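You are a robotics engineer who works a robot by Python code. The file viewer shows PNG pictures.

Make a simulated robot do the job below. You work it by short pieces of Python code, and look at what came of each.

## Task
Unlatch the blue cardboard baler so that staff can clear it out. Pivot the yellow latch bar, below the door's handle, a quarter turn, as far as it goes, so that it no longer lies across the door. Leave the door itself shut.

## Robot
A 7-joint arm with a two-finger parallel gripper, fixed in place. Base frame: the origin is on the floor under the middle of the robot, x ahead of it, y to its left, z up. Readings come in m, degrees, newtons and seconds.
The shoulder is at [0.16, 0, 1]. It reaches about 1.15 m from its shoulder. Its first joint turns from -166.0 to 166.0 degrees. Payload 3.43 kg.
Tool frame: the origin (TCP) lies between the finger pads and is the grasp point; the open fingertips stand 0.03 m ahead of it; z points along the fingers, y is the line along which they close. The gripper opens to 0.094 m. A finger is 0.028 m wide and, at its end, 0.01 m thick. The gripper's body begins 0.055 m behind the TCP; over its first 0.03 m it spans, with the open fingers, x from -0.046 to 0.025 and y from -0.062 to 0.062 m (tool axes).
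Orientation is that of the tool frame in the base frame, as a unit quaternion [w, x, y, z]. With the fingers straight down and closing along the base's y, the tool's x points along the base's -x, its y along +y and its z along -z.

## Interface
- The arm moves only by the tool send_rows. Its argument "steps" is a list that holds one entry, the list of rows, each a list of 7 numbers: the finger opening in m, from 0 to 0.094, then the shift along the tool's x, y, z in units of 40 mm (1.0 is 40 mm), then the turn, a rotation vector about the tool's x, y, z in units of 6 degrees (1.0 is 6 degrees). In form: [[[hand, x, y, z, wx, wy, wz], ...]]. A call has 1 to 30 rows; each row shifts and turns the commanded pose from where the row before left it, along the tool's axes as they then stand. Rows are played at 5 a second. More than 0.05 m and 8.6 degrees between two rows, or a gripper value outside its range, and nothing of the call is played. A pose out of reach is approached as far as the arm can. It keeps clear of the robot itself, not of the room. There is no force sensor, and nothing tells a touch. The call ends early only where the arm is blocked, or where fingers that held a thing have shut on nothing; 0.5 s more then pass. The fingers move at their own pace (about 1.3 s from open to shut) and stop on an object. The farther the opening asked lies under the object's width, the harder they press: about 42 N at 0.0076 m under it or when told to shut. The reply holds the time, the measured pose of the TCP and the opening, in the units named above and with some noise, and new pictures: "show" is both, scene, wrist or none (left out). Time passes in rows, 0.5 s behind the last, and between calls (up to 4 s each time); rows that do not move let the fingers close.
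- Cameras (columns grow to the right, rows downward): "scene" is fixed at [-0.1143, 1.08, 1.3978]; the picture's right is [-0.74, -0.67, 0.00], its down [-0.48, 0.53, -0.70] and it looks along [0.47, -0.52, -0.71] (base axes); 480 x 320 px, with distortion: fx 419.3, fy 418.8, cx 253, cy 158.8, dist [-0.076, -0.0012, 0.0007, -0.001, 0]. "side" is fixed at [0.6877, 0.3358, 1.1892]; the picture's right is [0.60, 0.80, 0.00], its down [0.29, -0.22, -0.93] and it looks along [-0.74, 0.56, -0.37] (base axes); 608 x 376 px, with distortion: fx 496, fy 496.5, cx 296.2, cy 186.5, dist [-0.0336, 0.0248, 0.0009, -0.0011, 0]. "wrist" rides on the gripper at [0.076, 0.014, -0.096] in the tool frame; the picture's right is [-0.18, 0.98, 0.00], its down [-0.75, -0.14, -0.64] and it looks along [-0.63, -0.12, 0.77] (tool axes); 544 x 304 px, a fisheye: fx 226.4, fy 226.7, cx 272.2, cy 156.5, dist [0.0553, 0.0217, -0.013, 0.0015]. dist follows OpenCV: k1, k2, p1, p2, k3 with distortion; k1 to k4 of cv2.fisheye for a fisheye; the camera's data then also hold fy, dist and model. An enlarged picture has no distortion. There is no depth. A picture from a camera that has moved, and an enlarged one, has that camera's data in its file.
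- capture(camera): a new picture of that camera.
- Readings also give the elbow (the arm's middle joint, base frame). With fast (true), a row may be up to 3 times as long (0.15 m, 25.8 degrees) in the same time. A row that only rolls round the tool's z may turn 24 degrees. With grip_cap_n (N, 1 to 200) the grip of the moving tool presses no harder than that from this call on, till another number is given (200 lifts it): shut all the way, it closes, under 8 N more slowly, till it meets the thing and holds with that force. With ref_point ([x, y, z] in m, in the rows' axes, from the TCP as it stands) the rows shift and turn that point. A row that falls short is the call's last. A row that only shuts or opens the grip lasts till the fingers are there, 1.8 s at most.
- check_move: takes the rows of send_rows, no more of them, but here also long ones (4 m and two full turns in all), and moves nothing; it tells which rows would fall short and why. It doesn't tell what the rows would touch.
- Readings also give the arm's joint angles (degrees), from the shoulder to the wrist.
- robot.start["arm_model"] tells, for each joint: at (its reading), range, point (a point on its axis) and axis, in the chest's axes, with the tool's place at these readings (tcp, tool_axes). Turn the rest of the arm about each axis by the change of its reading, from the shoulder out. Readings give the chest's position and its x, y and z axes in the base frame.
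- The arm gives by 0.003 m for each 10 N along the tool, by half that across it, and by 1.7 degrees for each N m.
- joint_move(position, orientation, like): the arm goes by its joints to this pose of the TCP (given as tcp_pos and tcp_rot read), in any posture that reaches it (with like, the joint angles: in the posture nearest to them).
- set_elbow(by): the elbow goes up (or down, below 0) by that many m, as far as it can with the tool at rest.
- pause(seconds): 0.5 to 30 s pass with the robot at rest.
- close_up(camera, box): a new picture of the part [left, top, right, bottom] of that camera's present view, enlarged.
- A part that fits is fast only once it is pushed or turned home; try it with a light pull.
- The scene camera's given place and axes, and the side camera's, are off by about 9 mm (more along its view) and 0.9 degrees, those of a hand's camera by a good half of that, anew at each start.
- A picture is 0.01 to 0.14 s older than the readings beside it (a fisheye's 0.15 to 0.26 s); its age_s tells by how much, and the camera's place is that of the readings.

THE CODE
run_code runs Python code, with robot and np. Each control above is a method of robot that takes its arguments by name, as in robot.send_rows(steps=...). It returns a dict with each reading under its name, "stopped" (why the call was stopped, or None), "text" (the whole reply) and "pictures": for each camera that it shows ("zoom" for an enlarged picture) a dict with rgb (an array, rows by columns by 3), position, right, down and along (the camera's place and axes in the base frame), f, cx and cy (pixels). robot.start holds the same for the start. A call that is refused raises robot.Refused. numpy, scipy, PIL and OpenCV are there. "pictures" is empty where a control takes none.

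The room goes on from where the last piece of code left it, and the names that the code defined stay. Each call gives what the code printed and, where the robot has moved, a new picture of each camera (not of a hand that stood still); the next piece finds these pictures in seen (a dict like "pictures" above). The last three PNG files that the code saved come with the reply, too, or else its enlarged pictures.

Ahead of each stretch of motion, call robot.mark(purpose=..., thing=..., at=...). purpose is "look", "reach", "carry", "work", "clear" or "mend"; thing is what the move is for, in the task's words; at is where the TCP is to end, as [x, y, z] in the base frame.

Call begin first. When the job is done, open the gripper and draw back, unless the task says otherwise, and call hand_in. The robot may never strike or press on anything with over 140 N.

Request:
begin()

```text
The code runs in /workdir/runs/start0.
time_s: 0.0
tcp_pos: [0.1324, 0.5707, 0.9814]
tcp_rot: [0.0, 0.0, 1.0, 0.001]
gripper_width: 0.0939
joint angles: [-93.7, 20.4, -1.1, 111.7, 0.5, 47.8, 92.2]
elbow: [0.1463, 0.214, 1.4499]
chest position: [0.1592, 0.0006, 0.9984]
chest axes: [[1.0, 0.0002, -0.0003], [-0.0002, 1.0, -0.0001], [0.0003, 0.0001, 1.0]]
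at 0 s; pictures: scene, wrist, side
```

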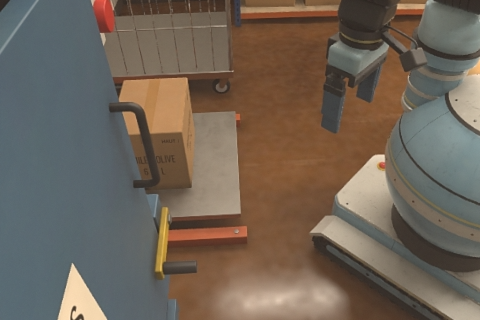

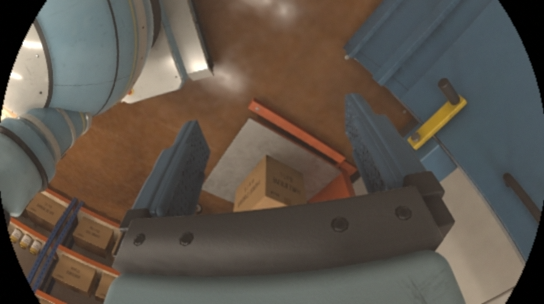

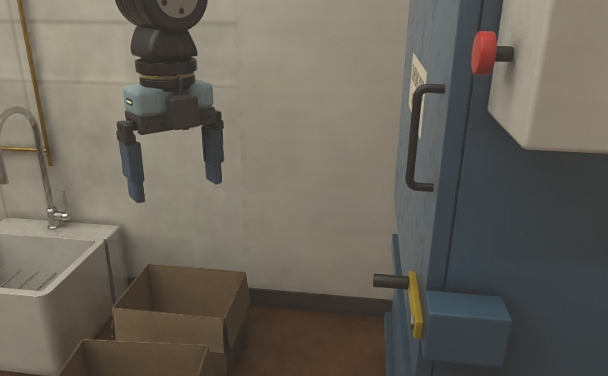

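```python
from PIL import Image
import json
print(robot.start.keys())
print(robot.start['arm_model'])
for k,p in robot.start['pictures'].items():
    print(k,{a:b for a,b in p.items() if a!='rgb'})
z1=robot.close_up(camera='scene',box=[130,190,220,290])
z2=robot.close_up(camera='side',box=[360,250,520,376])
z3=robot.close_up(camera='wrist',box=[380,60,500,190])
for z in (z1,z2,z3):
    p=z['pictures']['zoom']
    print({a:b for a,b in p.items() if a!='rgb'},p['rgb'].shape)
```

```text
dict_keys(['stopped', 'text', 'time_s', 'tcp_pos', 'tcp_rot', 'gripper_width', 'joint angles', 'elbow', 'chest position', 'chest axes', 'pictures', 'arm_model'])
{'at': [-93.68, 20.43, -1.15, 111.7, 0.54, 47.81, 92.24], 'range': [[-164.0, 164.0], [-84.0, 118.0], [-147.0, 147.0], [2.0, 147.0], [-164.0, 164.0], [-115.0, 115.0], [-172.0, 172.0]], 'point': [[-0.0002, -0.0001, -0.1585], [-0.0003, -0.0001, 0.0015], [-0.0036, 0.052, 0.1416], [-0.0133, 0.2136, 0.4534], [-0.0189, 0.3471, 0.3904], [-0.0275, 0.5697, 0.1889], [-0.0275, 0.5698, 0.1189]], 'axis': [[0.0003, 0.0001, -1.0], [-0.9979, -0.0642, -0.0003], [-0.0226, 0.3483, 0.9371], [-0.9989, -0.0454, -0.0072], [-0.0289, 0.7412, -0.6706], [-0.9992, -0.0392, -0.0003], [0.0003, 0.0012, -1.0]], 'slides': [False, False, False, False, False, False, False], 'tcp': [-0.0275, 0.57, -0.0161], 'tool_axes': [[-1.0, -0.0001, -0.0003], [-0.0001, 1.0, 0.0012], [0.0003, 0.0012, -1.0]]}
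scene {'position': array([-0.1143,  1.08  ,  1.3978]), 'right': array([-0.7448, -0.6673,  0.    ]), 'down': array([-0.4751,  0.5303, -0.7022]), 'along': array([ 0.4686, -0.523 , -0.712 ]), 'f': 419.3, 'cx': 253.0, 'cy': 158.8, 'fy': 418.8, 'dist': array([-0.076 , -0.0012,  0.0007, -0.001 ,  0.    ]), 'model': 'radial', 'age_s': 0.042}
wrist {'position': array([0.0568, 0.585 , 1.0765]), 'right': array([0.1843, 0.9829, 0.0015]), 'down': array([ 0.7542, -0.1424,  0.641 ]), 'along': array([ 0.6303, -0.117 , -0.7675]), 'f': 226.4, 'cx': 272.2, 'cy': 156.5, 'fy': 226.7, 'dist': array([ 0.0553,  0.0217, -0.013 ,  0.0015]), 'model': 'fisheye', 'age_s': 0.202}
side {'position': array([0.6877, 0.3358, 1.1892]), 'right': array([0.6015, 0.7989, 0.    ]), 'down': array([ 0.2922, -0.22  , -0.9307]), 'along': array([-0.7435,  0.5598, -0.3657]), 'f': 496.0, 'cx': 296.2, 'cy': 186.5, 'fy': 496.5, 'dist': array([-0.0336,  0.0248,  0.0009, -0.0011,  0.    ]), 'model': 'radial', 'age_s': 0.049}
{'position': array([-0.1143,  1.08  ,  1.3978]), 'right': array([-0.7448, -0.6673,  0.    ]), 'down': array([-0.4751,  0.5303, -0.7022]), 'along': array([ 0.4686, -0.523 , -0.712 ]), 'f': 1318.2, 'cx': 487.7, 'cy': -98.3, 'age_s': 0.042} (320, 480, 3)
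{'position': array([0.6877, 0.3358, 1.1892]), 'right': array([0.6015, 0.7989, 0.    ]), 'down': array([ 0.2922, -0.22  , -0.9307]), 'along': array([-0.7435,  0.5598, -0.3657]), 'f': 1470.0, 'cx': -125.7, 'cy': -188.4, 'age_s': 0.049} (378, 608, 3)
{'position': array([0.0568, 0.585 , 1.0765]), 'right': array([0.1843, 0.9829, 0.0015]), 'down': array([ 0.7542, -0.1424,  0.641 ]), 'along': array([ 0.6303, -0.117 , -0.7675]), 'f': 545.4, 'cx': -278.7, 'cy': 389.4, 'age_s': 0.202} (544, 544, 3)
at 0 s; pictures: 002_zoom.png, 003_zoom.png, 004_zoom.png
```

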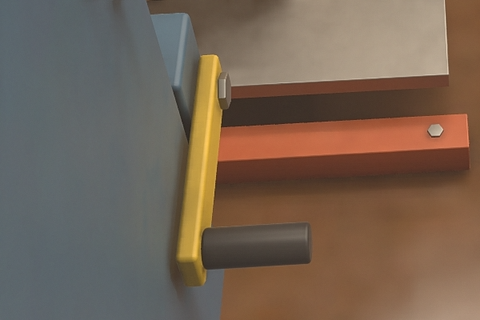

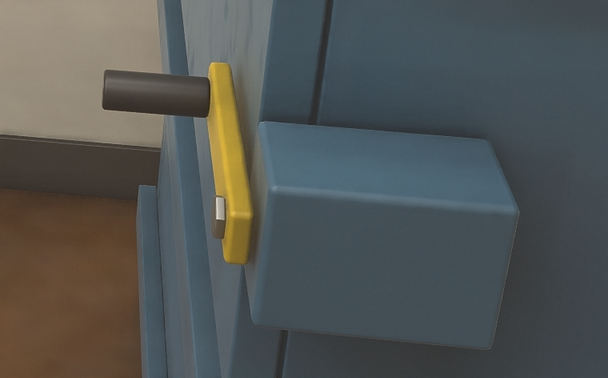

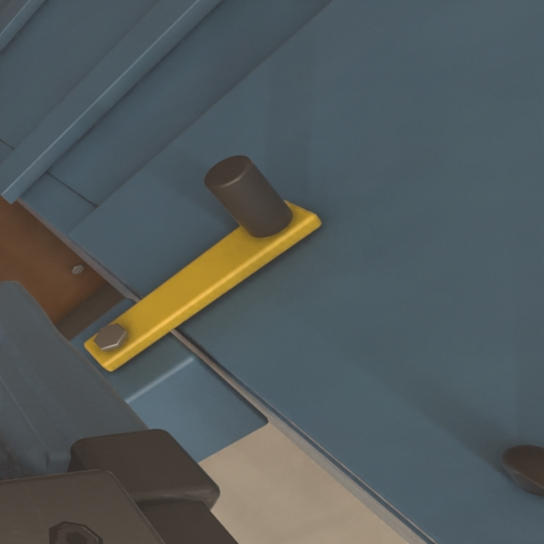

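```python
def ray(p,u,v):
    d=p['right']*(u-p['cx'])/p['f']+p['down']*(v-p['cy'])/p.get('fy',p['f'])+p['along']
    return np.array(p['position']),d/np.linalg.norm(d)
def tri(rs):
    A=np.zeros((3,3));b=np.zeros(3)
    for o,d in rs:
        M=np.eye(3)-np.outer(d,d);A+=M;b+=M@o
    x=np.linalg.solve(A,b)
    return x,[round(float(np.linalg.norm(np.cross(x-o,d))),4) for o,d in rs]
def proj(p,x):
    q=np.array(x)-p['position'];z=q@p['along']
    return np.array([p['cx']+p['f']*(q@p['right'])/z,p['cy']+p.get('fy',p['f'])*(q@p['down'])/z])
P1,P2,P3=[z['pictures']['zoom'] for z in (z1,z2,z3)]
np.set_printoptions(precision=4,suppress=True)
pts={'bolt':[(227,91),(217,218),(111,336)],'tip':[(309,243),(105,90),(228,170)],'base':[(205,249),(209,97),(269,219)]}
for k,v in pts.items():
    rs=[ray(p,*uv) for p,uv in zip((P1,P2,P3),v)]
    print(k,tri(rs),tri(rs[:2])[0],tri(rs[1:])[0],tri([rs[0],rs[2]])[0])
za=robot.close_up(camera='scene',box=[0,0,240,320])
zb=robot.close_up(camera='side',box=[330,0,608,376])
zc=robot.close_up(camera='wrist',box=[330,10,544,280])
```

```text
bolt (array([0.3233, 0.8227, 0.7492]), [0.0057, 0.0054, 0.0047]) [0.3199 0.8254 0.7478] [0.3228 0.8158 0.7548] [0.3303 0.8253 0.7428]
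tip (array([0.2112, 0.8599, 0.7488]), [0.0055, 0.0055, 0.0053]) [0.2071 0.8627 0.7484] [0.2125 0.8514 0.7558] [0.2166 0.8629 0.7418]
base (array([0.2503, 0.9001, 0.7479]), [0.0058, 0.0055, 0.0054]) [0.2464 0.9034 0.7486] [0.2505 0.8909 0.7543] [0.2571 0.9034 0.7393]
at 0 s; pictures: 005_zoom.png, 006_zoom.png, 007_zoom.png
```

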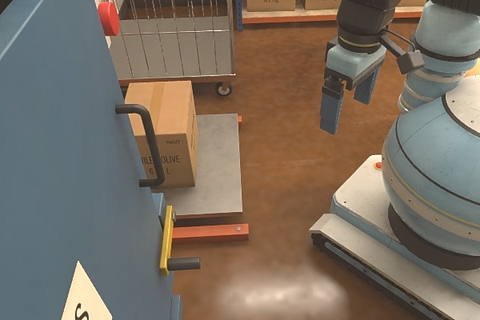

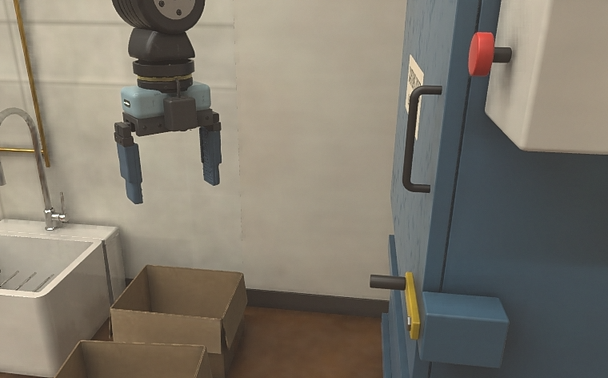

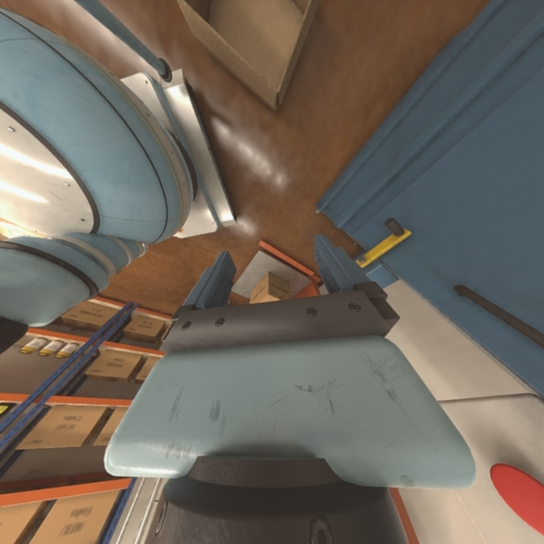

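```python
PA,PB,PC=[z['pictures']['zoom'] for z in (za,zb,zc)]
for k,v in {'handle_low_base':[(141,183),(430,188)],'handle_top_base':[(117,109),(441,90)],'handle_low_out':[(160,180),(407,186)],'button':[(113,18),(473,54)]}.items():
    print(k,tri([ray(PA,*v[0]),ray(PB,*v[1])]))
y1=robot.close_up(camera='scene',box=[145,195,190,250])
y2=robot.close_up(camera='side',box=[370,265,450,345])
y3=robot.close_up(camera='wrist',box=[400,70,475,155])
```

```text
handle_low_base (array([0.2834, 0.8905, 0.9317]), [0.0042, 0.0042])
handle_top_base (array([0.2849, 0.8908, 1.0733]), [0.0056, 0.0056])
handle_low_out (array([0.2633, 0.867 , 0.9341]), [0.0059, 0.0059])
button (array([0.3779, 0.8138, 1.1352]), [0.0075, 0.0075])
at 0 s; pictures: 008_zoom.png, 009_zoom.png, 010_zoom.png
```

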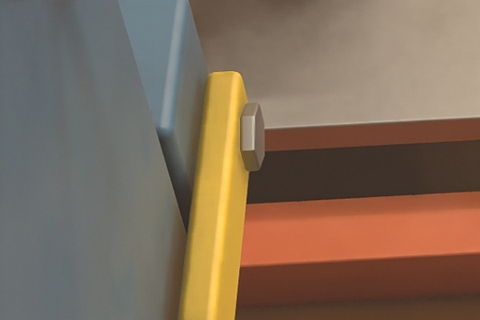

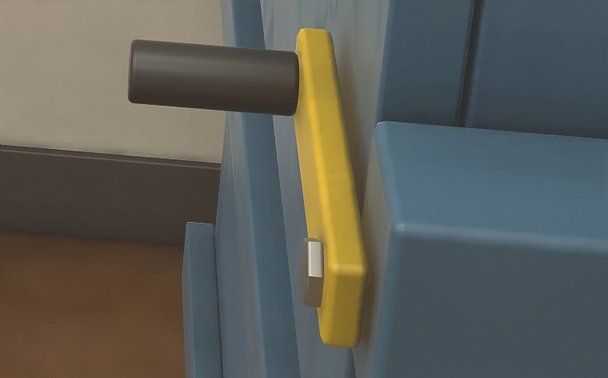

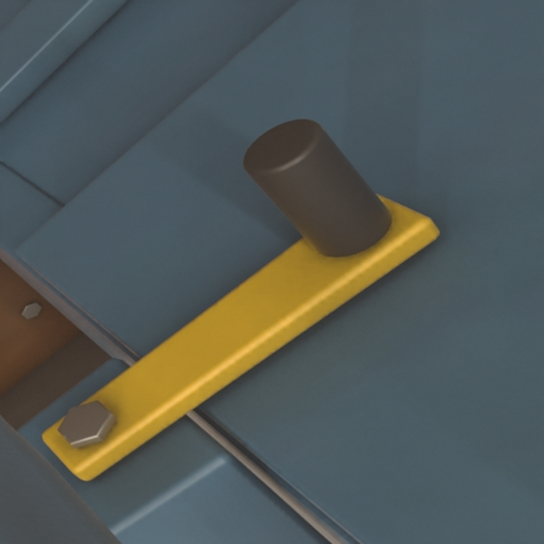

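```python
from scipy.spatial.transform import Rotation as Rot, Slerp
def q2R(q): return Rot.from_quat([q[1],q[2],q[3],q[0]]).as_matrix()
def pose(r): return np.array(r['tcp_pos']),q2R(r['tcp_rot'])
def mkrows(p0,R0,path):
    rows=[]
    for p,R,g in path:
        dp=R0.T@(p-p0)/0.04
        dw=np.degrees(Rot.from_matrix(R0.T@R).as_rotvec())/6
        rows.append([float(g),*map(float,dp),*map(float,dw)])
        p0,R0=p,R
    return rows
Z=np.array([0,0,1.])
yaw=np.radians(46)
d=np.array([np.cos(yaw),np.sin(yaw),0]);a=np.cross(d,Z)
Rg=np.column_stack([-a,Z,d]);print(np.linalg.det(Rg))
tip=np.array([0.2112,0.8599,0.7485]);piv=tip+0.106*a
p0,R0=pose(robot.start)
ppre=tip-0.075*d
print(np.degrees(Rot.from_matrix(R0.T@Rg).magnitude()),ppre)
N=18
sl=Slerp([0,1],Rot.from_matrix([R0,Rg]))
c1=p0+(ppre-0.06*d-p0)*0.4;c2=ppre-0.06*d
def ease(N,r=3):
    w=np.array([min(1,(i+0.7)/r,(N-i-0.3)/r) for i in range(N)]);return np.minimum(np.cumsum(w)/w.sum(),1)
path=[]
for s in ease(N):
    p=(1-s)**3*p0+3*(1-s)**2*s*c1+3*(1-s)*s*s*c2+s**3*ppre
    path.append((p,sl(s).as_matrix(),0.06))
rows1=mkrows(p0,R0,path)
print(np.array(rows1))
for sg in (1,-1):
    ex=[(tip+0.015*d,Rg,0.06)]
    for t in np.linspace(15,90,6):
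        Q=Rot.from_rotvec(d*np.radians(t*sg)).as_matrix()
        ex.append((piv+Q@(tip+0.015*d-piv),Q@Rg,0.06))
    print(sg,ex[-1][0],robot.check_move(steps=[mkrows(p0,R0,path+ex)])['text'])
```

```text
0.9999999999999999
97.96746499199294 [0.1591 0.8059 0.7485]
[[ 0.06    0.0069  0.0878  0.1068 -0.2147 -0.0869  0.0868]
 [ 0.06    0.0213  0.2121  0.2702 -0.5215 -0.2111  0.2107]
 [ 0.06    0.0515  0.324   0.4617 -0.8283 -0.3353  0.3347]
 [ 0.06    0.0877  0.3247  0.5575 -0.9204 -0.3726  0.3718]
 [ 0.06    0.1196  0.2753  0.5939 -0.9204 -0.3726  0.3718]
 [ 0.06    0.1479  0.2191  0.6167 -0.9204 -0.3726  0.3718]
 [ 0.06    0.1711  0.1593  0.6255 -0.9204 -0.3726  0.3718]
 [ 0.06    0.1878  0.0994  0.6207 -0.9204 -0.3726  0.3718]
 [ 0.06    0.1972  0.0426  0.6031 -0.9204 -0.3726  0.3718]
 [ 0.06    0.1985 -0.0078  0.5744 -0.9204 -0.3726  0.3718]
 [ 0.06    0.1915 -0.0489  0.5366 -0.9204 -0.3726  0.3718]
 [ 0.06    0.1763 -0.0783  0.4925 -0.9204 -0.3726  0.3718]
 [ 0.06    0.1532 -0.0939  0.4452 -0.9204 -0.3726  0.3718]
 [ 0.06    0.123  -0.094   0.398  -0.9204 -0.3726  0.3718]
 [ 0.06    0.0868 -0.078   0.3547 -0.9204 -0.3726  0.3718]
 [ 0.06    0.044  -0.0443  0.2883 -0.8283 -0.3353  0.3347]
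 [ 0.06    0.0109 -0.0118  0.1704 -0.5215 -0.2111  0.2107]
 [ 0.06    0.0009 -0.0008  0.0685 -0.2147 -0.0869  0.0868]]
1 [0.2979 0.7971 0.8545] would fall short: row 12, 13, 14, 15, 16, 17, 18, 19, 20, 21, 22, 23, 24, 25 (row 12: joint 5, 7 at its end (1 is at the shoulder); short by 0.014 m and 5.0 degrees; another posture of the arm reaches the last pose)
-1 [0.2979 0.7971 0.6425] would fall short: row 12, 13, 14, 15, 16, 17, 18, 19, 20, 21, 22 (row 12: joint 5, 7 at its end (1 is at the shoulder); short by 0.014 m and 5.0 degrees; another posture of the arm reaches the last pose)
at 0 s; pictures: scene, wrist, side
```

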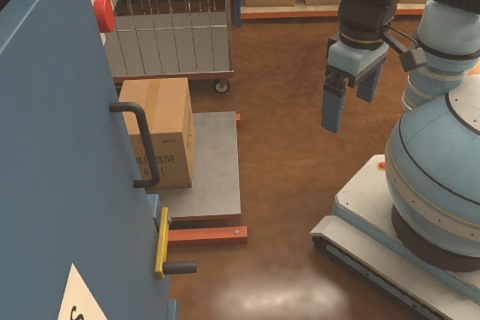

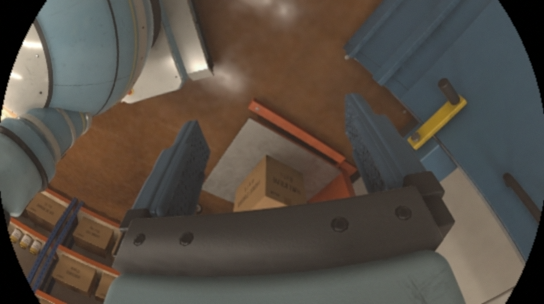

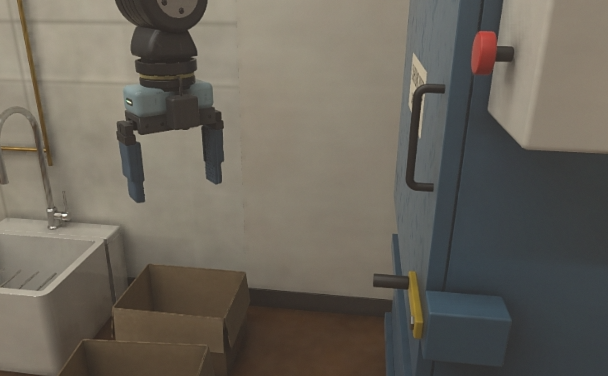

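```python
from scipy.optimize import least_squares
am=robot.start['arm_model'];chest=np.array(robot.start['chest position'])
q_at=np.array(am['at']);rng=np.array(am['range'])
def fk(q,all=False):
    R=np.eye(3);t=np.zeros(3);js=[]
    for i in range(7):
        pt=np.array(am['point'][i]);ax=np.array(am['axis'][i]);ax=ax/np.linalg.norm(ax)
        js.append(R@pt+t+chest)
        Q=Rot.from_rotvec(ax*np.radians(q[i]-q_at[i])).as_matrix()
        t=t+R@(pt-Q@pt);R=R@Q
    p=R@np.array(am['tcp'])+t+chest;Rt=R@np.array(am['tool_axes']).T
    return (p,Rt,js) if all else (p,Rt)
def ik(p,R,q0,w=2e-5):
    def f(q):
        pp,RR=fk(q)
        return np.r_[pp-p,0.3*Rot.from_matrix(R.T@RR).as_rotvec(),w*(q-q0)*np.array([2,1,2,1,1,.5,.5])]
    s=least_squares(f,np.clip(q0,rng[:,0]+.1,rng[:,1]-.1),bounds=(rng[:,0],rng[:,1]))
    return s.x,np.linalg.norm(s.fun[:6])
for seed in ([-93,45,0,111,0,-60,92],[-93,45,0,111,-45,-60,140],[-93,45,0,111,45,-60,40]):
    q,e=ik(ppre,Rg,np.array(seed,float));print(q,e,fk(q,True)[2][3])
for roll in (0,-45,-90,-135,180):
  Rr=Rot.from_rotvec(d*np.radians(roll)).as_matrix()@Rg
  q,e=ik(ppre,Rr,np.array([-93,45,0,111,0,-60,92+(roll if roll<=0 else -180)*0.5]));print('roll',roll,q,e)
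  qg,e=ik(tip+0.015*d,Rr,q);print('  grasp',qg,e)
  for sg in (1,-1):
    qq=qg
    for t in np.linspace(15,90,6):
        Q=Rot.from_rotvec(d*np.radians(t*sg)).as_matrix()
        qq,e=ik(piv+Q@(tip+0.015*d-piv),Q@Rr,qq)
    print('  ',sg,qq,e)
```

```text
[-96.2491  68.3686   8.2602  91.4732  53.0738 -83.8205  69.1524] 7.011271271041474e-06 [0.1006 0.4757 1.1441]
[-93.8171  68.767   11.6572  91.4731  50.9816 -85.8434  67.5678] 1.1087063653131706e-05 [0.1183 0.4785 1.1412]
[-98.5258  68.1202   5.0934  91.4732  54.9689 -81.8972  70.5588] 3.4633228080668145e-06 [0.0842 0.4729 1.1459]
roll 0 [-96.2491  68.3686   8.2602  91.4732  53.0738 -83.8205  69.1524] 7.011271271041474e-06
  grasp [-92.6506  71.2816   5.6043  81.4129  50.2158 -75.8901  65.7242] 1.1482375459279506e-06
   1 [-87.1566  55.9624   4.2231 101.0407  45.1658 -75.7828 161.3162] 8.278776628508123e-07
   -1 [-90.1127  78.2601   0.2655  87.176   45.0734 -79.7767 -10.4386] 3.785962664484455e-07
roll -45 [-96.5254  68.3272   7.8742  91.4781  53.3071 -83.5878  24.3277] 7.3438637710186255e-06
  grasp [-92.9058  71.2538   5.2099  81.418   50.4588 -75.6803  20.9038] 1.1514796396360962e-06
   1 [-87.4535  55.9448   3.8215 101.0449  45.3121 -75.588  116.5213] 8.29809470273601e-07
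   -1 [-90.3842  78.2591  -0.0968  87.1727  45.3168 -79.5658 -55.2311] 3.773347752449219e-07
roll -90 [-96.7995  68.2895   7.4937  91.4782  53.5381 -83.3565 -20.5034] 7.706234620986966e-06
  grasp [-93.159   71.2297   4.8215  81.418   50.6998 -75.4717 -23.9231] 1.1547840173754074e-06
   1 [-87.7461  55.926    3.4258 101.0501  45.4561 -75.3942  71.7215] 8.316079482544292e-07
   -1 [ -90.6522   78.2633   -0.4545   87.1664   45.5565  -79.3569 -100.0266] 3.762398442805315e-07
roll -135 [-97.0711  68.2574   7.1186  91.4735  53.766  -83.1276 -65.3391] 8.094938759866635e-06
  grasp [-93.4099  71.211    4.4385  81.413   50.938  -75.265  -68.7547] 1.1581887027212016e-06
   1 [-88.0361  55.9077   3.0358 101.0534  45.5996 -75.201   26.9157] 8.335542742831499e-07
   -1 [ -90.9161   78.2709   -0.8086   87.1609   45.7915  -79.1509 -144.8228] 3.753137065036751e-07
roll 180 [ -97.3397   68.2307    6.7479   91.4668   53.9899  -82.9016 -110.1767] 8.506470922321767e-06
  grasp [ -93.6584   71.1973    4.0593   81.406    51.173   -75.0603 -113.5879] 1.1607045641791335e-06
   1 [-88.3244  55.8926   2.6509 101.0528  45.7431 -75.0088 -17.8955] 8.355442137038021e-07
   -1 [-116.5396   87.0049  -36.5261   87.1699   67.8636  -53.7726 -172.    ] 5.324759163698649e-05
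at 0 s; pictures: none, as the robot has not moved
```

```python
Rg0=Rg.copy()
Rg=Rot.from_rotvec(d*np.radians(-5)).as_matrix()@Rg0
qpre,e=ik(ppre,Rg,np.array([-98,68,4,91,55,-82,66.]));print(qpre,e)
door=tip+0.07*d
for s in np.linspace(0,1,11):
    q=q_at+(qpre-q_at)*s;p,R,js=fk(q,True)
    tips=[p+R@np.array([0,y,0.03]) for y in(-.057,.057)]+[p+R@np.array([0.1,0.014,-0.096])]
    print(round(s,1),p,R[:,2],[round(float((door-t)@d),3) for t in tips],js[3],js[5])
```

```text
[-98.8453  68.0947   4.6496  91.4733  55.2308 -81.6251  65.7509] 1.35583443960877e-07
0.0 [0.1317 0.5706 0.9823] [ 0.0003  0.0012 -1.    ] [0.374, 0.292, 0.393] [0.1459 0.2142 1.4518] [0.1317 0.5703 1.1873]
0.1 [0.1064 0.6297 0.9499] [-0.0669  0.1765 -0.982 ] [0.347, 0.265, 0.375] [0.1409 0.2508 1.4324] [0.1201 0.5934 1.1512]
0.2 [0.0871 0.6852 0.9217] [-0.1031  0.3478 -0.9319] [0.317, 0.236, 0.357] [0.1353 0.2855 1.4101] [0.1083 0.6138 1.1127]
0.3 [0.0754 0.7354 0.8967] [-0.1014  0.5076 -0.8556] [0.285, 0.205, 0.338] [0.1293 0.3182 1.3849] [0.0962 0.6313 1.0721]
0.4 [0.072  0.7784 0.8739] [-0.0587  0.6477 -0.7597] [0.25, 0.175, 0.319] [0.1229 0.3486 1.3571] [0.0841 0.6456 1.0296]
0.5 [0.0768 0.8124 0.8522] [ 0.0231  0.7596 -0.65  ] [0.215, 0.147, 0.3] [0.1162 0.3765 1.3268] [0.0721 0.6566 0.9854]
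0.6 [0.0885 0.8356 0.8309] [ 0.1382  0.8358 -0.5313] [0.181, 0.123, 0.283] [0.1094 0.4017 1.2942] [0.0602 0.6643 0.9398]
0.7 [0.1052 0.8469 0.8097] [ 0.2766  0.8708 -0.4065] [0.151, 0.106, 0.267] [0.1024 0.4241 1.2596] [0.0485 0.6683 0.893 ]
0.8 [0.1245 0.8455 0.7887] [ 0.4253  0.8617 -0.2766] [0.129, 0.098, 0.254] [0.0954 0.4434 1.2232] [0.0374 0.6688 0.8453]
0.9 [0.1435 0.8315 0.7681] [ 0.5697  0.8096 -0.1414] [0.116, 0.1, 0.245] [0.0886 0.4596 1.1853] [0.0267 0.6655 0.7971]
1.0 [0.1591 0.8059 0.7485] [0.6947 0.7193 0.    ] [0.115, 0.115, 0.241] [0.0819 0.4725 1.1461] [0.0167 0.6584 0.7484]
at 0 s; pictures: none, as the robot has not moved
```

```python
def R2q(R):
    x,y,z,w=Rot.from_matrix(R).as_quat();return [float(w),float(x),float(y),float(z)]
robot.mark(purpose='reach',thing='yellow latch bar',at=[float(v) for v in tip+0.015*d])
r=robot.joint_move(position=[float(v) for v in ppre],orientation=R2q(Rg),like=[float(v) for v in qpre])
print(r['text'])
```

```text
time_s: 4.9
tcp_pos: [0.1602, 0.806, 0.7495]
tcp_rot: [0.291, 0.235, 0.667, 0.644]
gripper_width: 0.0939
joint angles: [-98.9, 67.9, 4.5, 91.6, 55.1, -81.5, 65.9]
elbow: [0.0824, 0.4728, 1.1462]
chest position: [0.1591, 0.0006, 0.9984]
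chest axes: [[1.0, 0.0001, -0.0002], [-0.0001, 1.0, -0.0001], [0.0002, 0.0001, 1.0]]
at 5 s; pictures: scene, wrist, side
```

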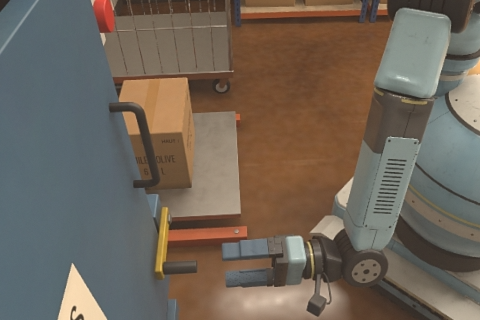

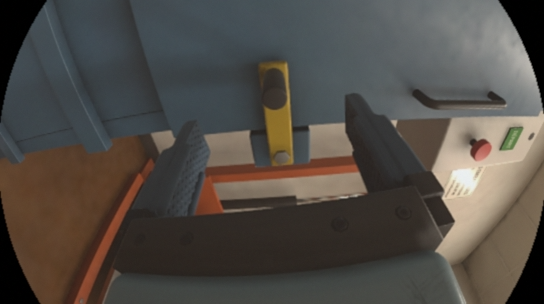

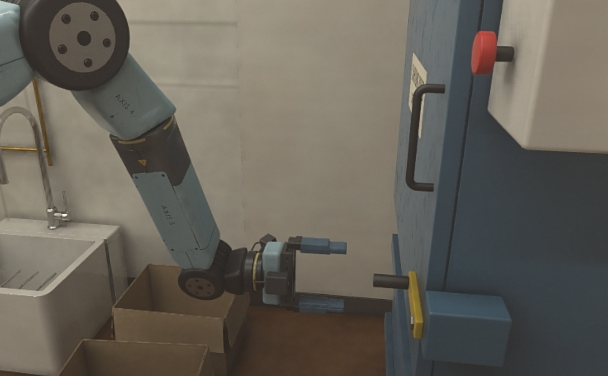

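```python
print(r['tcp_pos'],r['tcp_rot'])
w1=robot.close_up(camera='scene',box=[145,200,280,295])
w2=robot.close_up(camera='side',box=[290,230,440,345])
w3=robot.close_up(camera='wrist',box=[220,55,335,175])
W1,W2,W3=[z['pictures']['zoom'] for z in (w1,w2,w3)]
Y1,Y2,Y3=[z['pictures']['zoom'] for z in (y1,y2,y3)]
for i,W in enumerate((W1,W2,W3)):
    print({a:b for a,b in W.items() if a!='rgb'})
    im=Image.fromarray(W['rgb']);im.resize((im.width*2,im.height*2),Image.LANCZOS).save(f'w{i}.png')
```

```text
[0.1602, 0.806, 0.7495] [0.291, 0.235, 0.667, 0.644]
{'position': array([-0.1143,  1.08  ,  1.3978]), 'right': array([-0.7448, -0.6673,  0.    ]), 'down': array([-0.4751,  0.5303, -0.7022]), 'along': array([ 0.4686, -0.523 , -0.712 ]), 'f': 1386.9, 'cx': 375.6, 'cy': -136.5, 'age_s': 0.037}
{'position': array([0.6877, 0.3358, 1.1892]), 'right': array([0.6015, 0.7989, 0.    ]), 'down': array([ 0.2922, -0.22  , -0.9307]), 'along': array([-0.7435,  0.5598, -0.3657]), 'f': 1618.3, 'cx': 77.8, 'cy': -141.9, 'age_s': 0.044}
{'position': array([0.0357, 0.7896, 0.7567]), 'right': array([ 0.0724, -0.0682,  0.9951]), 'down': array([ 0.1089, -0.9911, -0.0758]), 'along': array([ 0.9914,  0.1139, -0.0644]), 'f': 957.8, 'cx': 246.7, 'cy': 464.0, 'age_s': 0.231}
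at 5 s; pictures: w0.png, w1.png, w2.png
```

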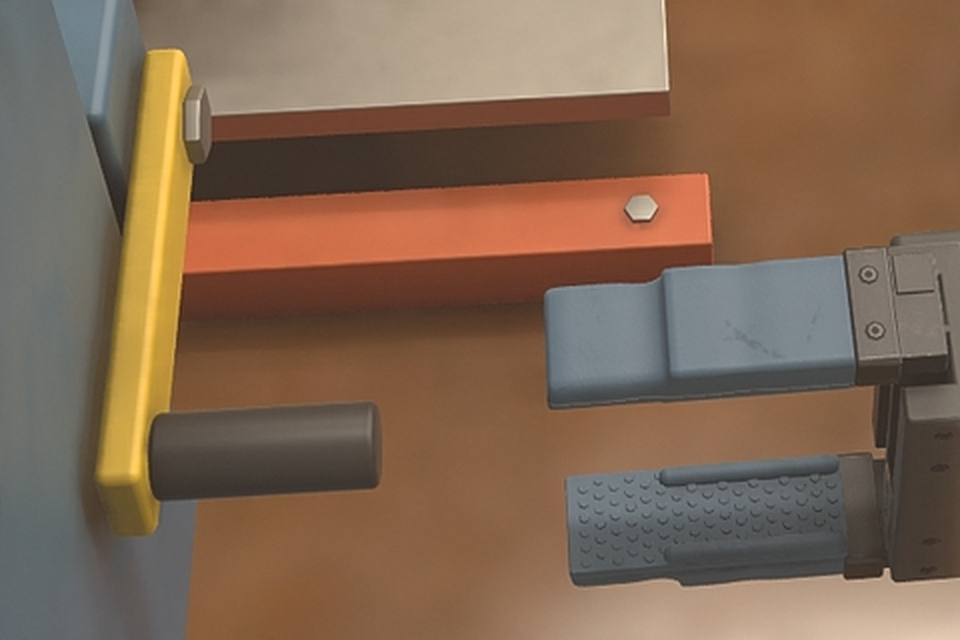

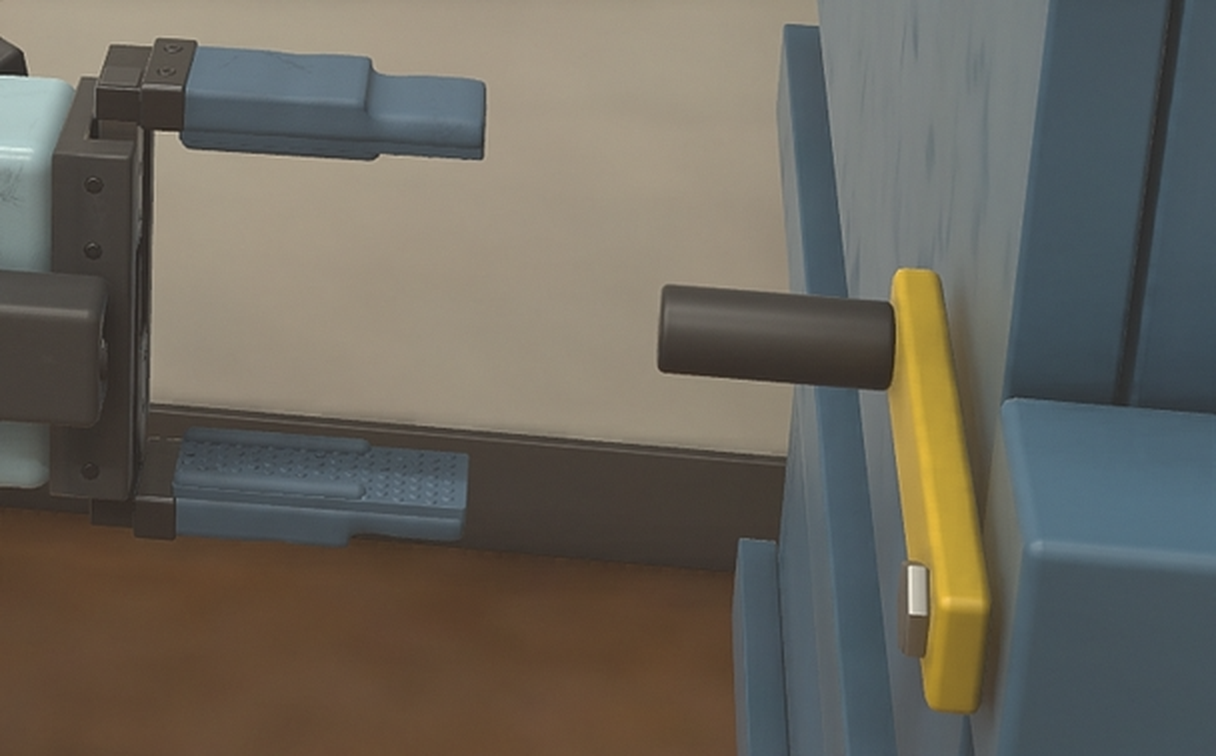

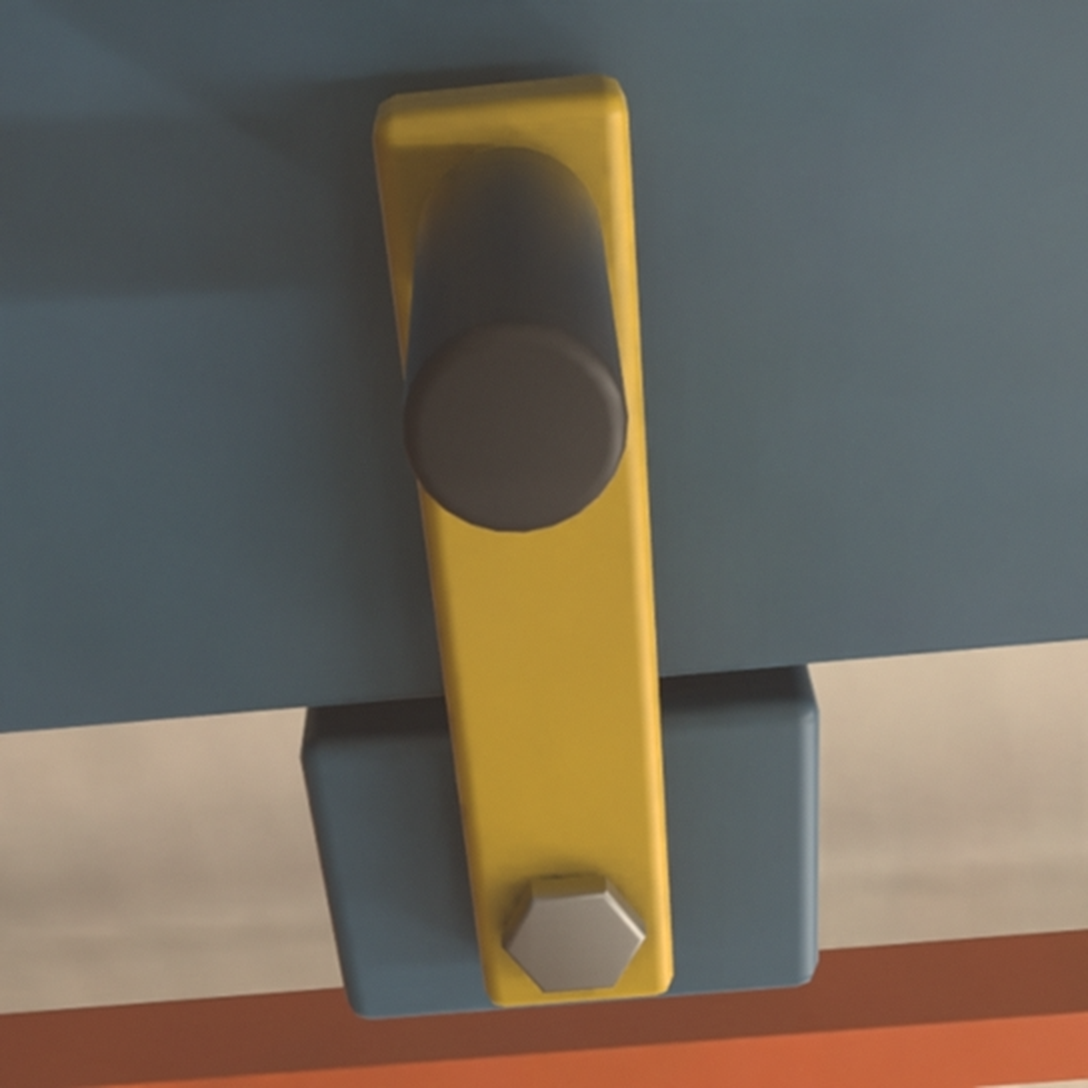

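```python
p1,R1=pose(r)
def adj(P,e,Rt=None):
    Q=dict(P);t=e[:3];w=e[3:]
    if Rt is not None: t=Rt@t;w=Rt@w
    M=Rot.from_rotvec(w).as_matrix()
    Q['position']=P['position']+t
    for k in('right','down','along'):Q[k]=M@P[k]
    return Q
def model(x):
    tp=x[:3];yw,L,rad,hb,tilt=x[3:8]
    dd=np.array([np.cos(yw),np.sin(yw),0]);aa=np.cross(dd,Z)
    return tp,tp+L*dd,tp+(L-hb)*dd+rad*(aa*np.cos(tilt)+Z*np.sin(tilt)),dd,aa
def res(x):
    tp,bs,bo,dd,aa=model(x)
    e1,e2,e3=x[8:14],x[14:20],x[20:26];fw,fz=x[26:28]
    A=adj(W1,e1);B=adj(W2,e2);C=adj(W3,e3,R1);D=adj(Y3,e3,R0)
    F=lambda sx,sy:p1+R1@np.array([sx*fw,sy*0.047,fz])
    o=[]
    for P,X,uv,s in [(A,bo,(205,124),2),(A,tp,(376,444),2),(A,bs,(155,457),2),(A,F(1,1),(551,408),2),(A,F(-1,-1),(566,478),2),(A,F(1,-1),(570,574),2),
        (B,tp,(662,328),2),(B,bs,(890,346),2),(B,bo,(905,610),2),(B,F(-1,1),(483,159),2),(B,F(1,-1),(468,455),2),(B,F(-1,-1),(466,510),2),
        (C,tp,(516,429),2),(C,bs,(510,232),2),(C,bo,(574,942),2),(D,tp,(282,146),1),(D,bs,(352,224),1),(D,bo,(85,423),1)]:
        o+=list((proj(P,X)-np.array(uv)/s)/1.5)
    for e,st,sr in((e1,.006,.009),(e2,.006,.009),(e3,.0033,.005)):
        o+=list(e[:3]/st)+list(e[3:]/sr)
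    o+=[(fw-.0135)/.001,(fz-.03)/.001,x[7]/.02]
    return np.array(o)
x0=np.r_[tip,yaw,.056,.106,.005,0,np.zeros(18),.014,.03]
s=least_squares(res,x0,x_scale=0.01);x=s.x
cov=np.linalg.inv(s.jac.T@s.jac)
print(x[:8],np.degrees(x[3]),np.sqrt(np.diag(cov))[:8]);print(x[8:]);print(s.fun)
v=robot.close_up(camera='wrist',box=[40,0,330,200])
```

```text
[0.2157 0.859  0.7509 0.8005 0.0546 0.1064 0.0045 0.0015] 45.86370040343012 [0.0009 0.0008 0.0008 0.0069 0.0006 0.0007 0.0009 0.0045]
[ 0.0062 -0.0048 -0.0116 -0.0067 -0.0074 -0.0025  0.0043  0.0046 -0.0033
  0.0047 -0.0039  0.0017 -0.0006 -0.0012 -0.0002 -0.0087  0.0036  0.0004
  0.0134  0.0296]
[ 0.3352 -0.119  -0.6373  0.1089  1.8822  0.3682 -0.28    0.7173 -0.607
 -0.0938 -0.7463 -1.0245  0.8347  0.3261 -0.5554 -0.2262  0.8895 -0.0846
 -0.4545  1.408  -0.2223 -0.3738 -0.4958 -1.0239 -0.0954  0.1124 -0.4451
  0.3853  0.7356 -0.7206 -0.6868 -1.1031  1.8382  2.1174 -1.3731 -0.9771
  1.029  -0.8016 -1.9367 -0.745  -0.8173 -0.2802  0.7215  0.764  -0.5514
  0.5246 -0.4355  0.1937 -0.186  -0.3506 -0.0734 -1.7396  0.7288  0.073
 -0.139  -0.4324  0.075 ]
at 5 s; pictures: 019_zoom.png
```

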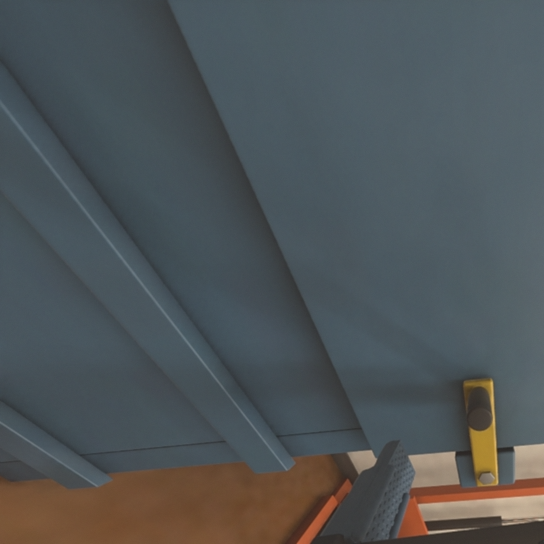

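```python
V=adj(v['pictures']['zoom'],x[20:26],R1)
for P,u0,u1 in[(V,(167,0),(374,455)),(V,(0,98),(283,468)),(adj(P3,x[20:26],R0),(68,235),(332,0))]:
    n=np.cross(ray(P,*u0)[1],ray(P,*u1)[1]);print(np.degrees(np.arctan2(n[1],n[0]))%180)
tip,base,bolt,d,a=model(x);rad=x[5];piv=tip+rad*a
Rg0=np.column_stack([-a,Z,d]);Rg=Rot.from_rotvec(d*np.radians(-3)).as_matrix()@Rg0
pg=tip+0.010*d
print(pg,R1.T@(pg-p1))
N=8;sl=Slerp([0,1],Rot.from_matrix([R1,Rg]));path=[]
dl=pg-p1;ax=(dl@d)*d
for s_ in ease(N,2):
    path.append((p1+ax*s_+(dl-ax)*min(1,s_*1.8),sl(s_).as_matrix(),0.04))
rows2=mkrows(p1,R1,path)
def arc(t,g=0.0):
    Q=Rot.from_rotvec(d*np.radians(t)).as_matrix();return (piv+Q@(pg-piv),Q@Rg,g)
for sg in(1,-1):
    ex=[arc(t*sg) for t in np.linspace(7,94,14)];ex.append((ex[-1][0]-0.12*d,ex[-1][1],0.05))
    print(robot.check_move(steps=[mkrows(p1,R1,path+ex)])['text'])
```

```text
44.72679344277614
43.88817189447542
45.548972134977525
[0.2227 0.8662 0.7509] [-0.0036  0.0011  0.0867]
every row is in reach
every row is in reach
at 5 s; pictures: scene, wrist, side
```

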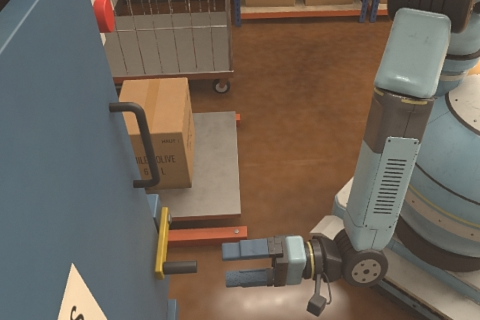

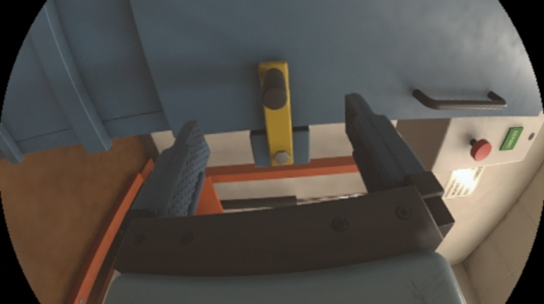

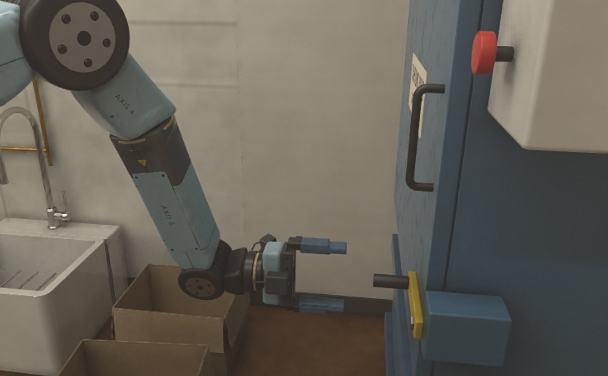

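```python
yaw=np.radians(45.4);d=np.array([np.cos(yaw),np.sin(yaw),0]);a=np.cross(d,Z);piv=tip+rad*a
Rg0=np.column_stack([-a,Z,d]);Rg=Rot.from_rotvec(d*np.radians(-3)).as_matrix()@Rg0
pg=tip+0.013*d
N=7;sl=Slerp([0,1],Rot.from_matrix([R1,Rg]));path=[]
dl=pg-p1;ax=(dl@d)*d
for s_ in ease(N,2):
    path.append((p1+ax*s_+(dl-ax)*min(1,s_*1.8),sl(s_).as_matrix(),0.04))
robot.mark(purpose='reach',thing='yellow latch bar',at=[float(v) for v in pg])
r2=robot.send_rows(steps=[mkrows(p1,R1,path)]);print(r2['text'],pg)
def looks(b1,b2,b3):
    zs=[robot.close_up(camera=c,box=b)['pictures']['zoom'] for c,b in zip(('scene','side','wrist'),(b1,b2,b3))]
    return zs
G=looks([145,200,250,295],[335,245,450,345],[200,70,345,200])
```

```text
time_s: 6.7
tcp_pos: [0.2248, 0.8681, 0.749]
tcp_rot: [0.288, 0.253, 0.66, 0.646]
gripper_width: 0.0405
joint angles: [-94.2, 70.9, 3.4, 81.5, 52.6, -75.0, 63.3]
elbow: [0.1246, 0.4842, 1.1232]
joints allow a turn about the tool's z of: [170.0, -250.0]
chest position: [0.1591, 0.0007, 0.9984]
chest axes: [[1.0, 0.0001, -0.0002], [-0.0001, 1.0, -0.0001], [0.0002, 0.0001, 1.0]] [0.2248 0.8683 0.7509]
at 7 s; pictures: scene, wrist, side, 024_zoom.png, 025_zoom.png, 026_zoom.png
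```

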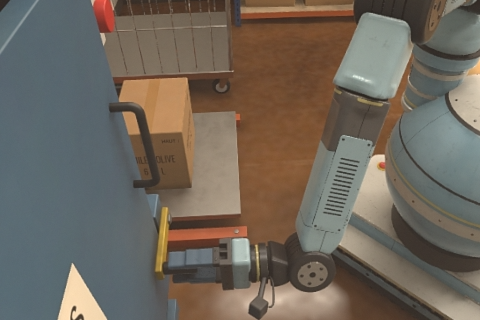

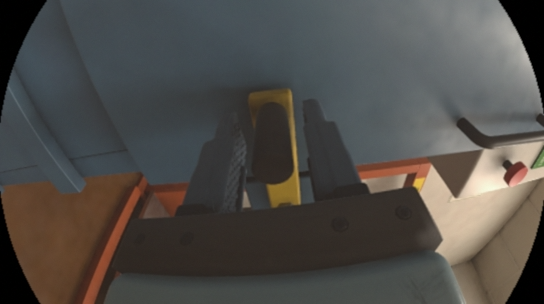

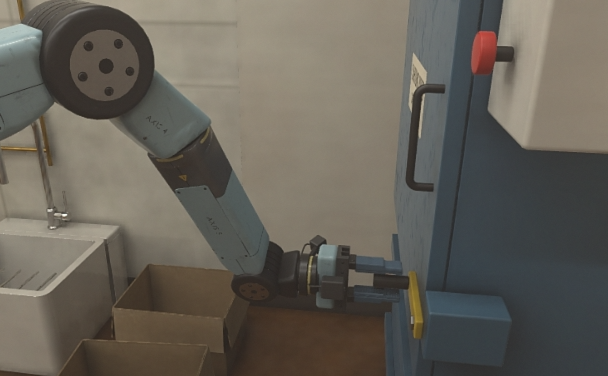

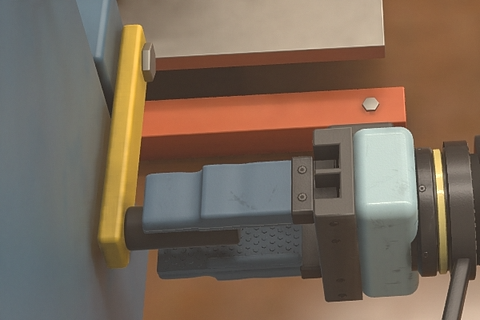

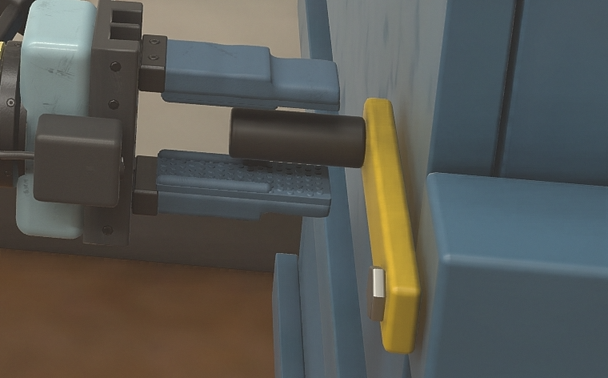

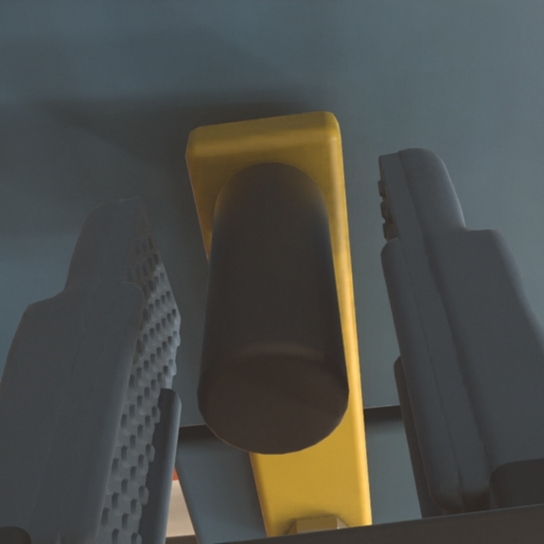

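```python
p2,R2=pose(r2)
print(proj(adj(G[2],x[20:26],R2),tip),proj(adj(G[1],x[14:20]),tip))
def state(r):
    p,R=pose(r);u=p-piv
    print('angle %.1f radius %.4f depth %.4f'%(np.degrees(np.arctan2(u@Z,-u@a)),np.hypot(u@Z,u@a),u@d),'tool turn',np.degrees(Rot.from_matrix(Rg0.T@R).as_rotvec()),'grip',r['gripper_width'],r['stopped'],r['joint angles'])
robot.mark(purpose='work',thing='yellow latch bar',at=[float(v) for v in arc(90)[0]])
pc=pg-np.array([0,0,0.001])
r3=robot.send_rows(steps=[mkrows(pc,Rg,[arc(0)])+[[0,0,0,0,0,0,0]]],grip_cap_n=25);state(r3)
r4=robot.send_rows(steps=[mkrows(pg,Rg,[arc(1.5),arc(3.5)])]);state(r4)
H=looks([145,200,250,295],[335,245,450,345],[200,70,345,200])
```

```text
[284.3371 405.1517] [233.2612 132.8361]
angle -0.7 radius 0.1062 depth 0.0126 tool turn [ 0.0484 -0.2219 -3.0853] grip 0.0229 None [-94.2, 70.8, 3.4, 81.6, 52.6, -75.0, 63.2]
angle 2.3 radius 0.1066 depth 0.0117 tool turn [-0.0442 -0.3718  0.1057] grip 0.0217 None [-93.7, 70.3, 4.1, 82.0, 52.2, -75.3, 66.1]
at 8 s; pictures: scene, wrist, side, 030_zoom.png, 031_zoom.png, 032_zoom.png
```

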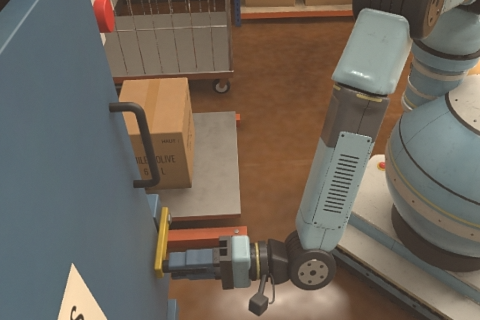

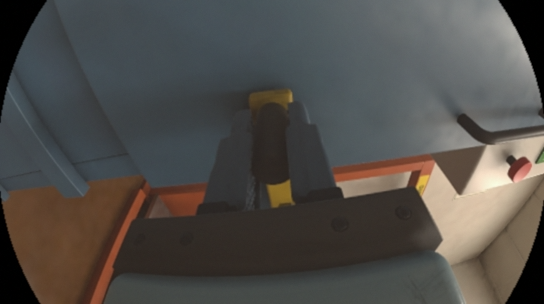

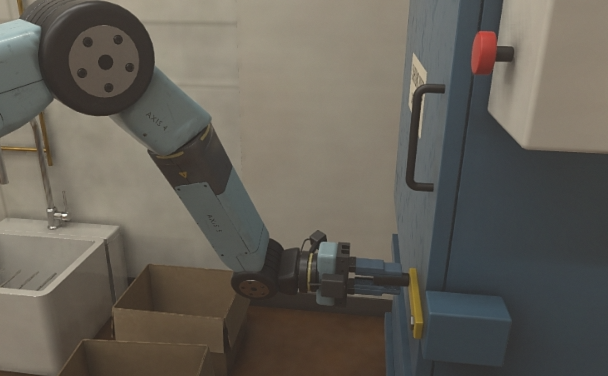

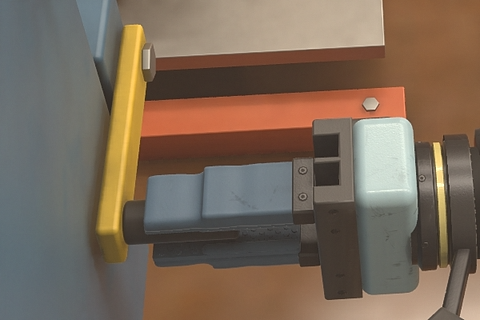

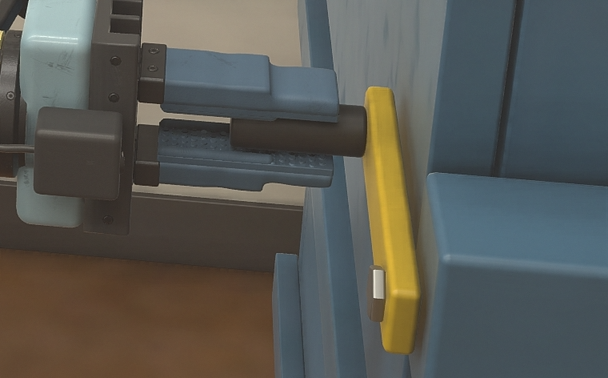

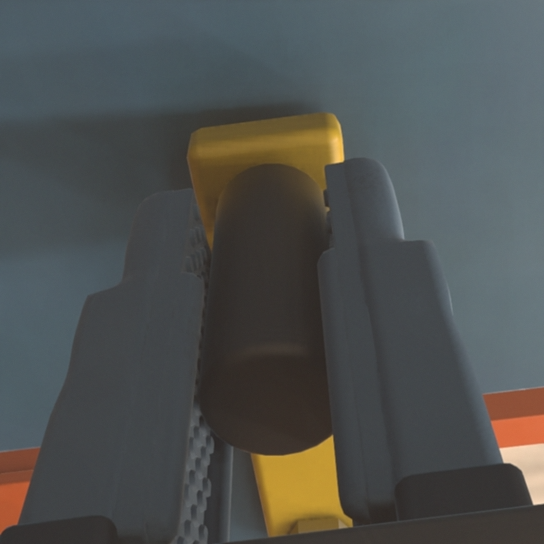

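```python
ts=3.5+(90-3.5)*ease(16,3)
rows=mkrows(*arc(3.5)[:2],[arc(t) for t in ts])
print(robot.check_move(steps=[rows])['text'])
r5=robot.send_rows(steps=[rows]);state(r5)
K=looks([130,150,260,260],[340,200,500,350],[200,70,345,200])
```

```text
every row is in reach
angle 89.1 radius 0.1063 depth 0.0123 tool turn [-0.0242 -0.4781 86.7841] grip 0.0217 None [-75.0, 57.8, 21.2, 101.4, 39.5, -83.9, 148.8]
at 12 s; pictures: scene, wrist, side, 036_zoom.png, 037_zoom.png, 038_zoom.png
```

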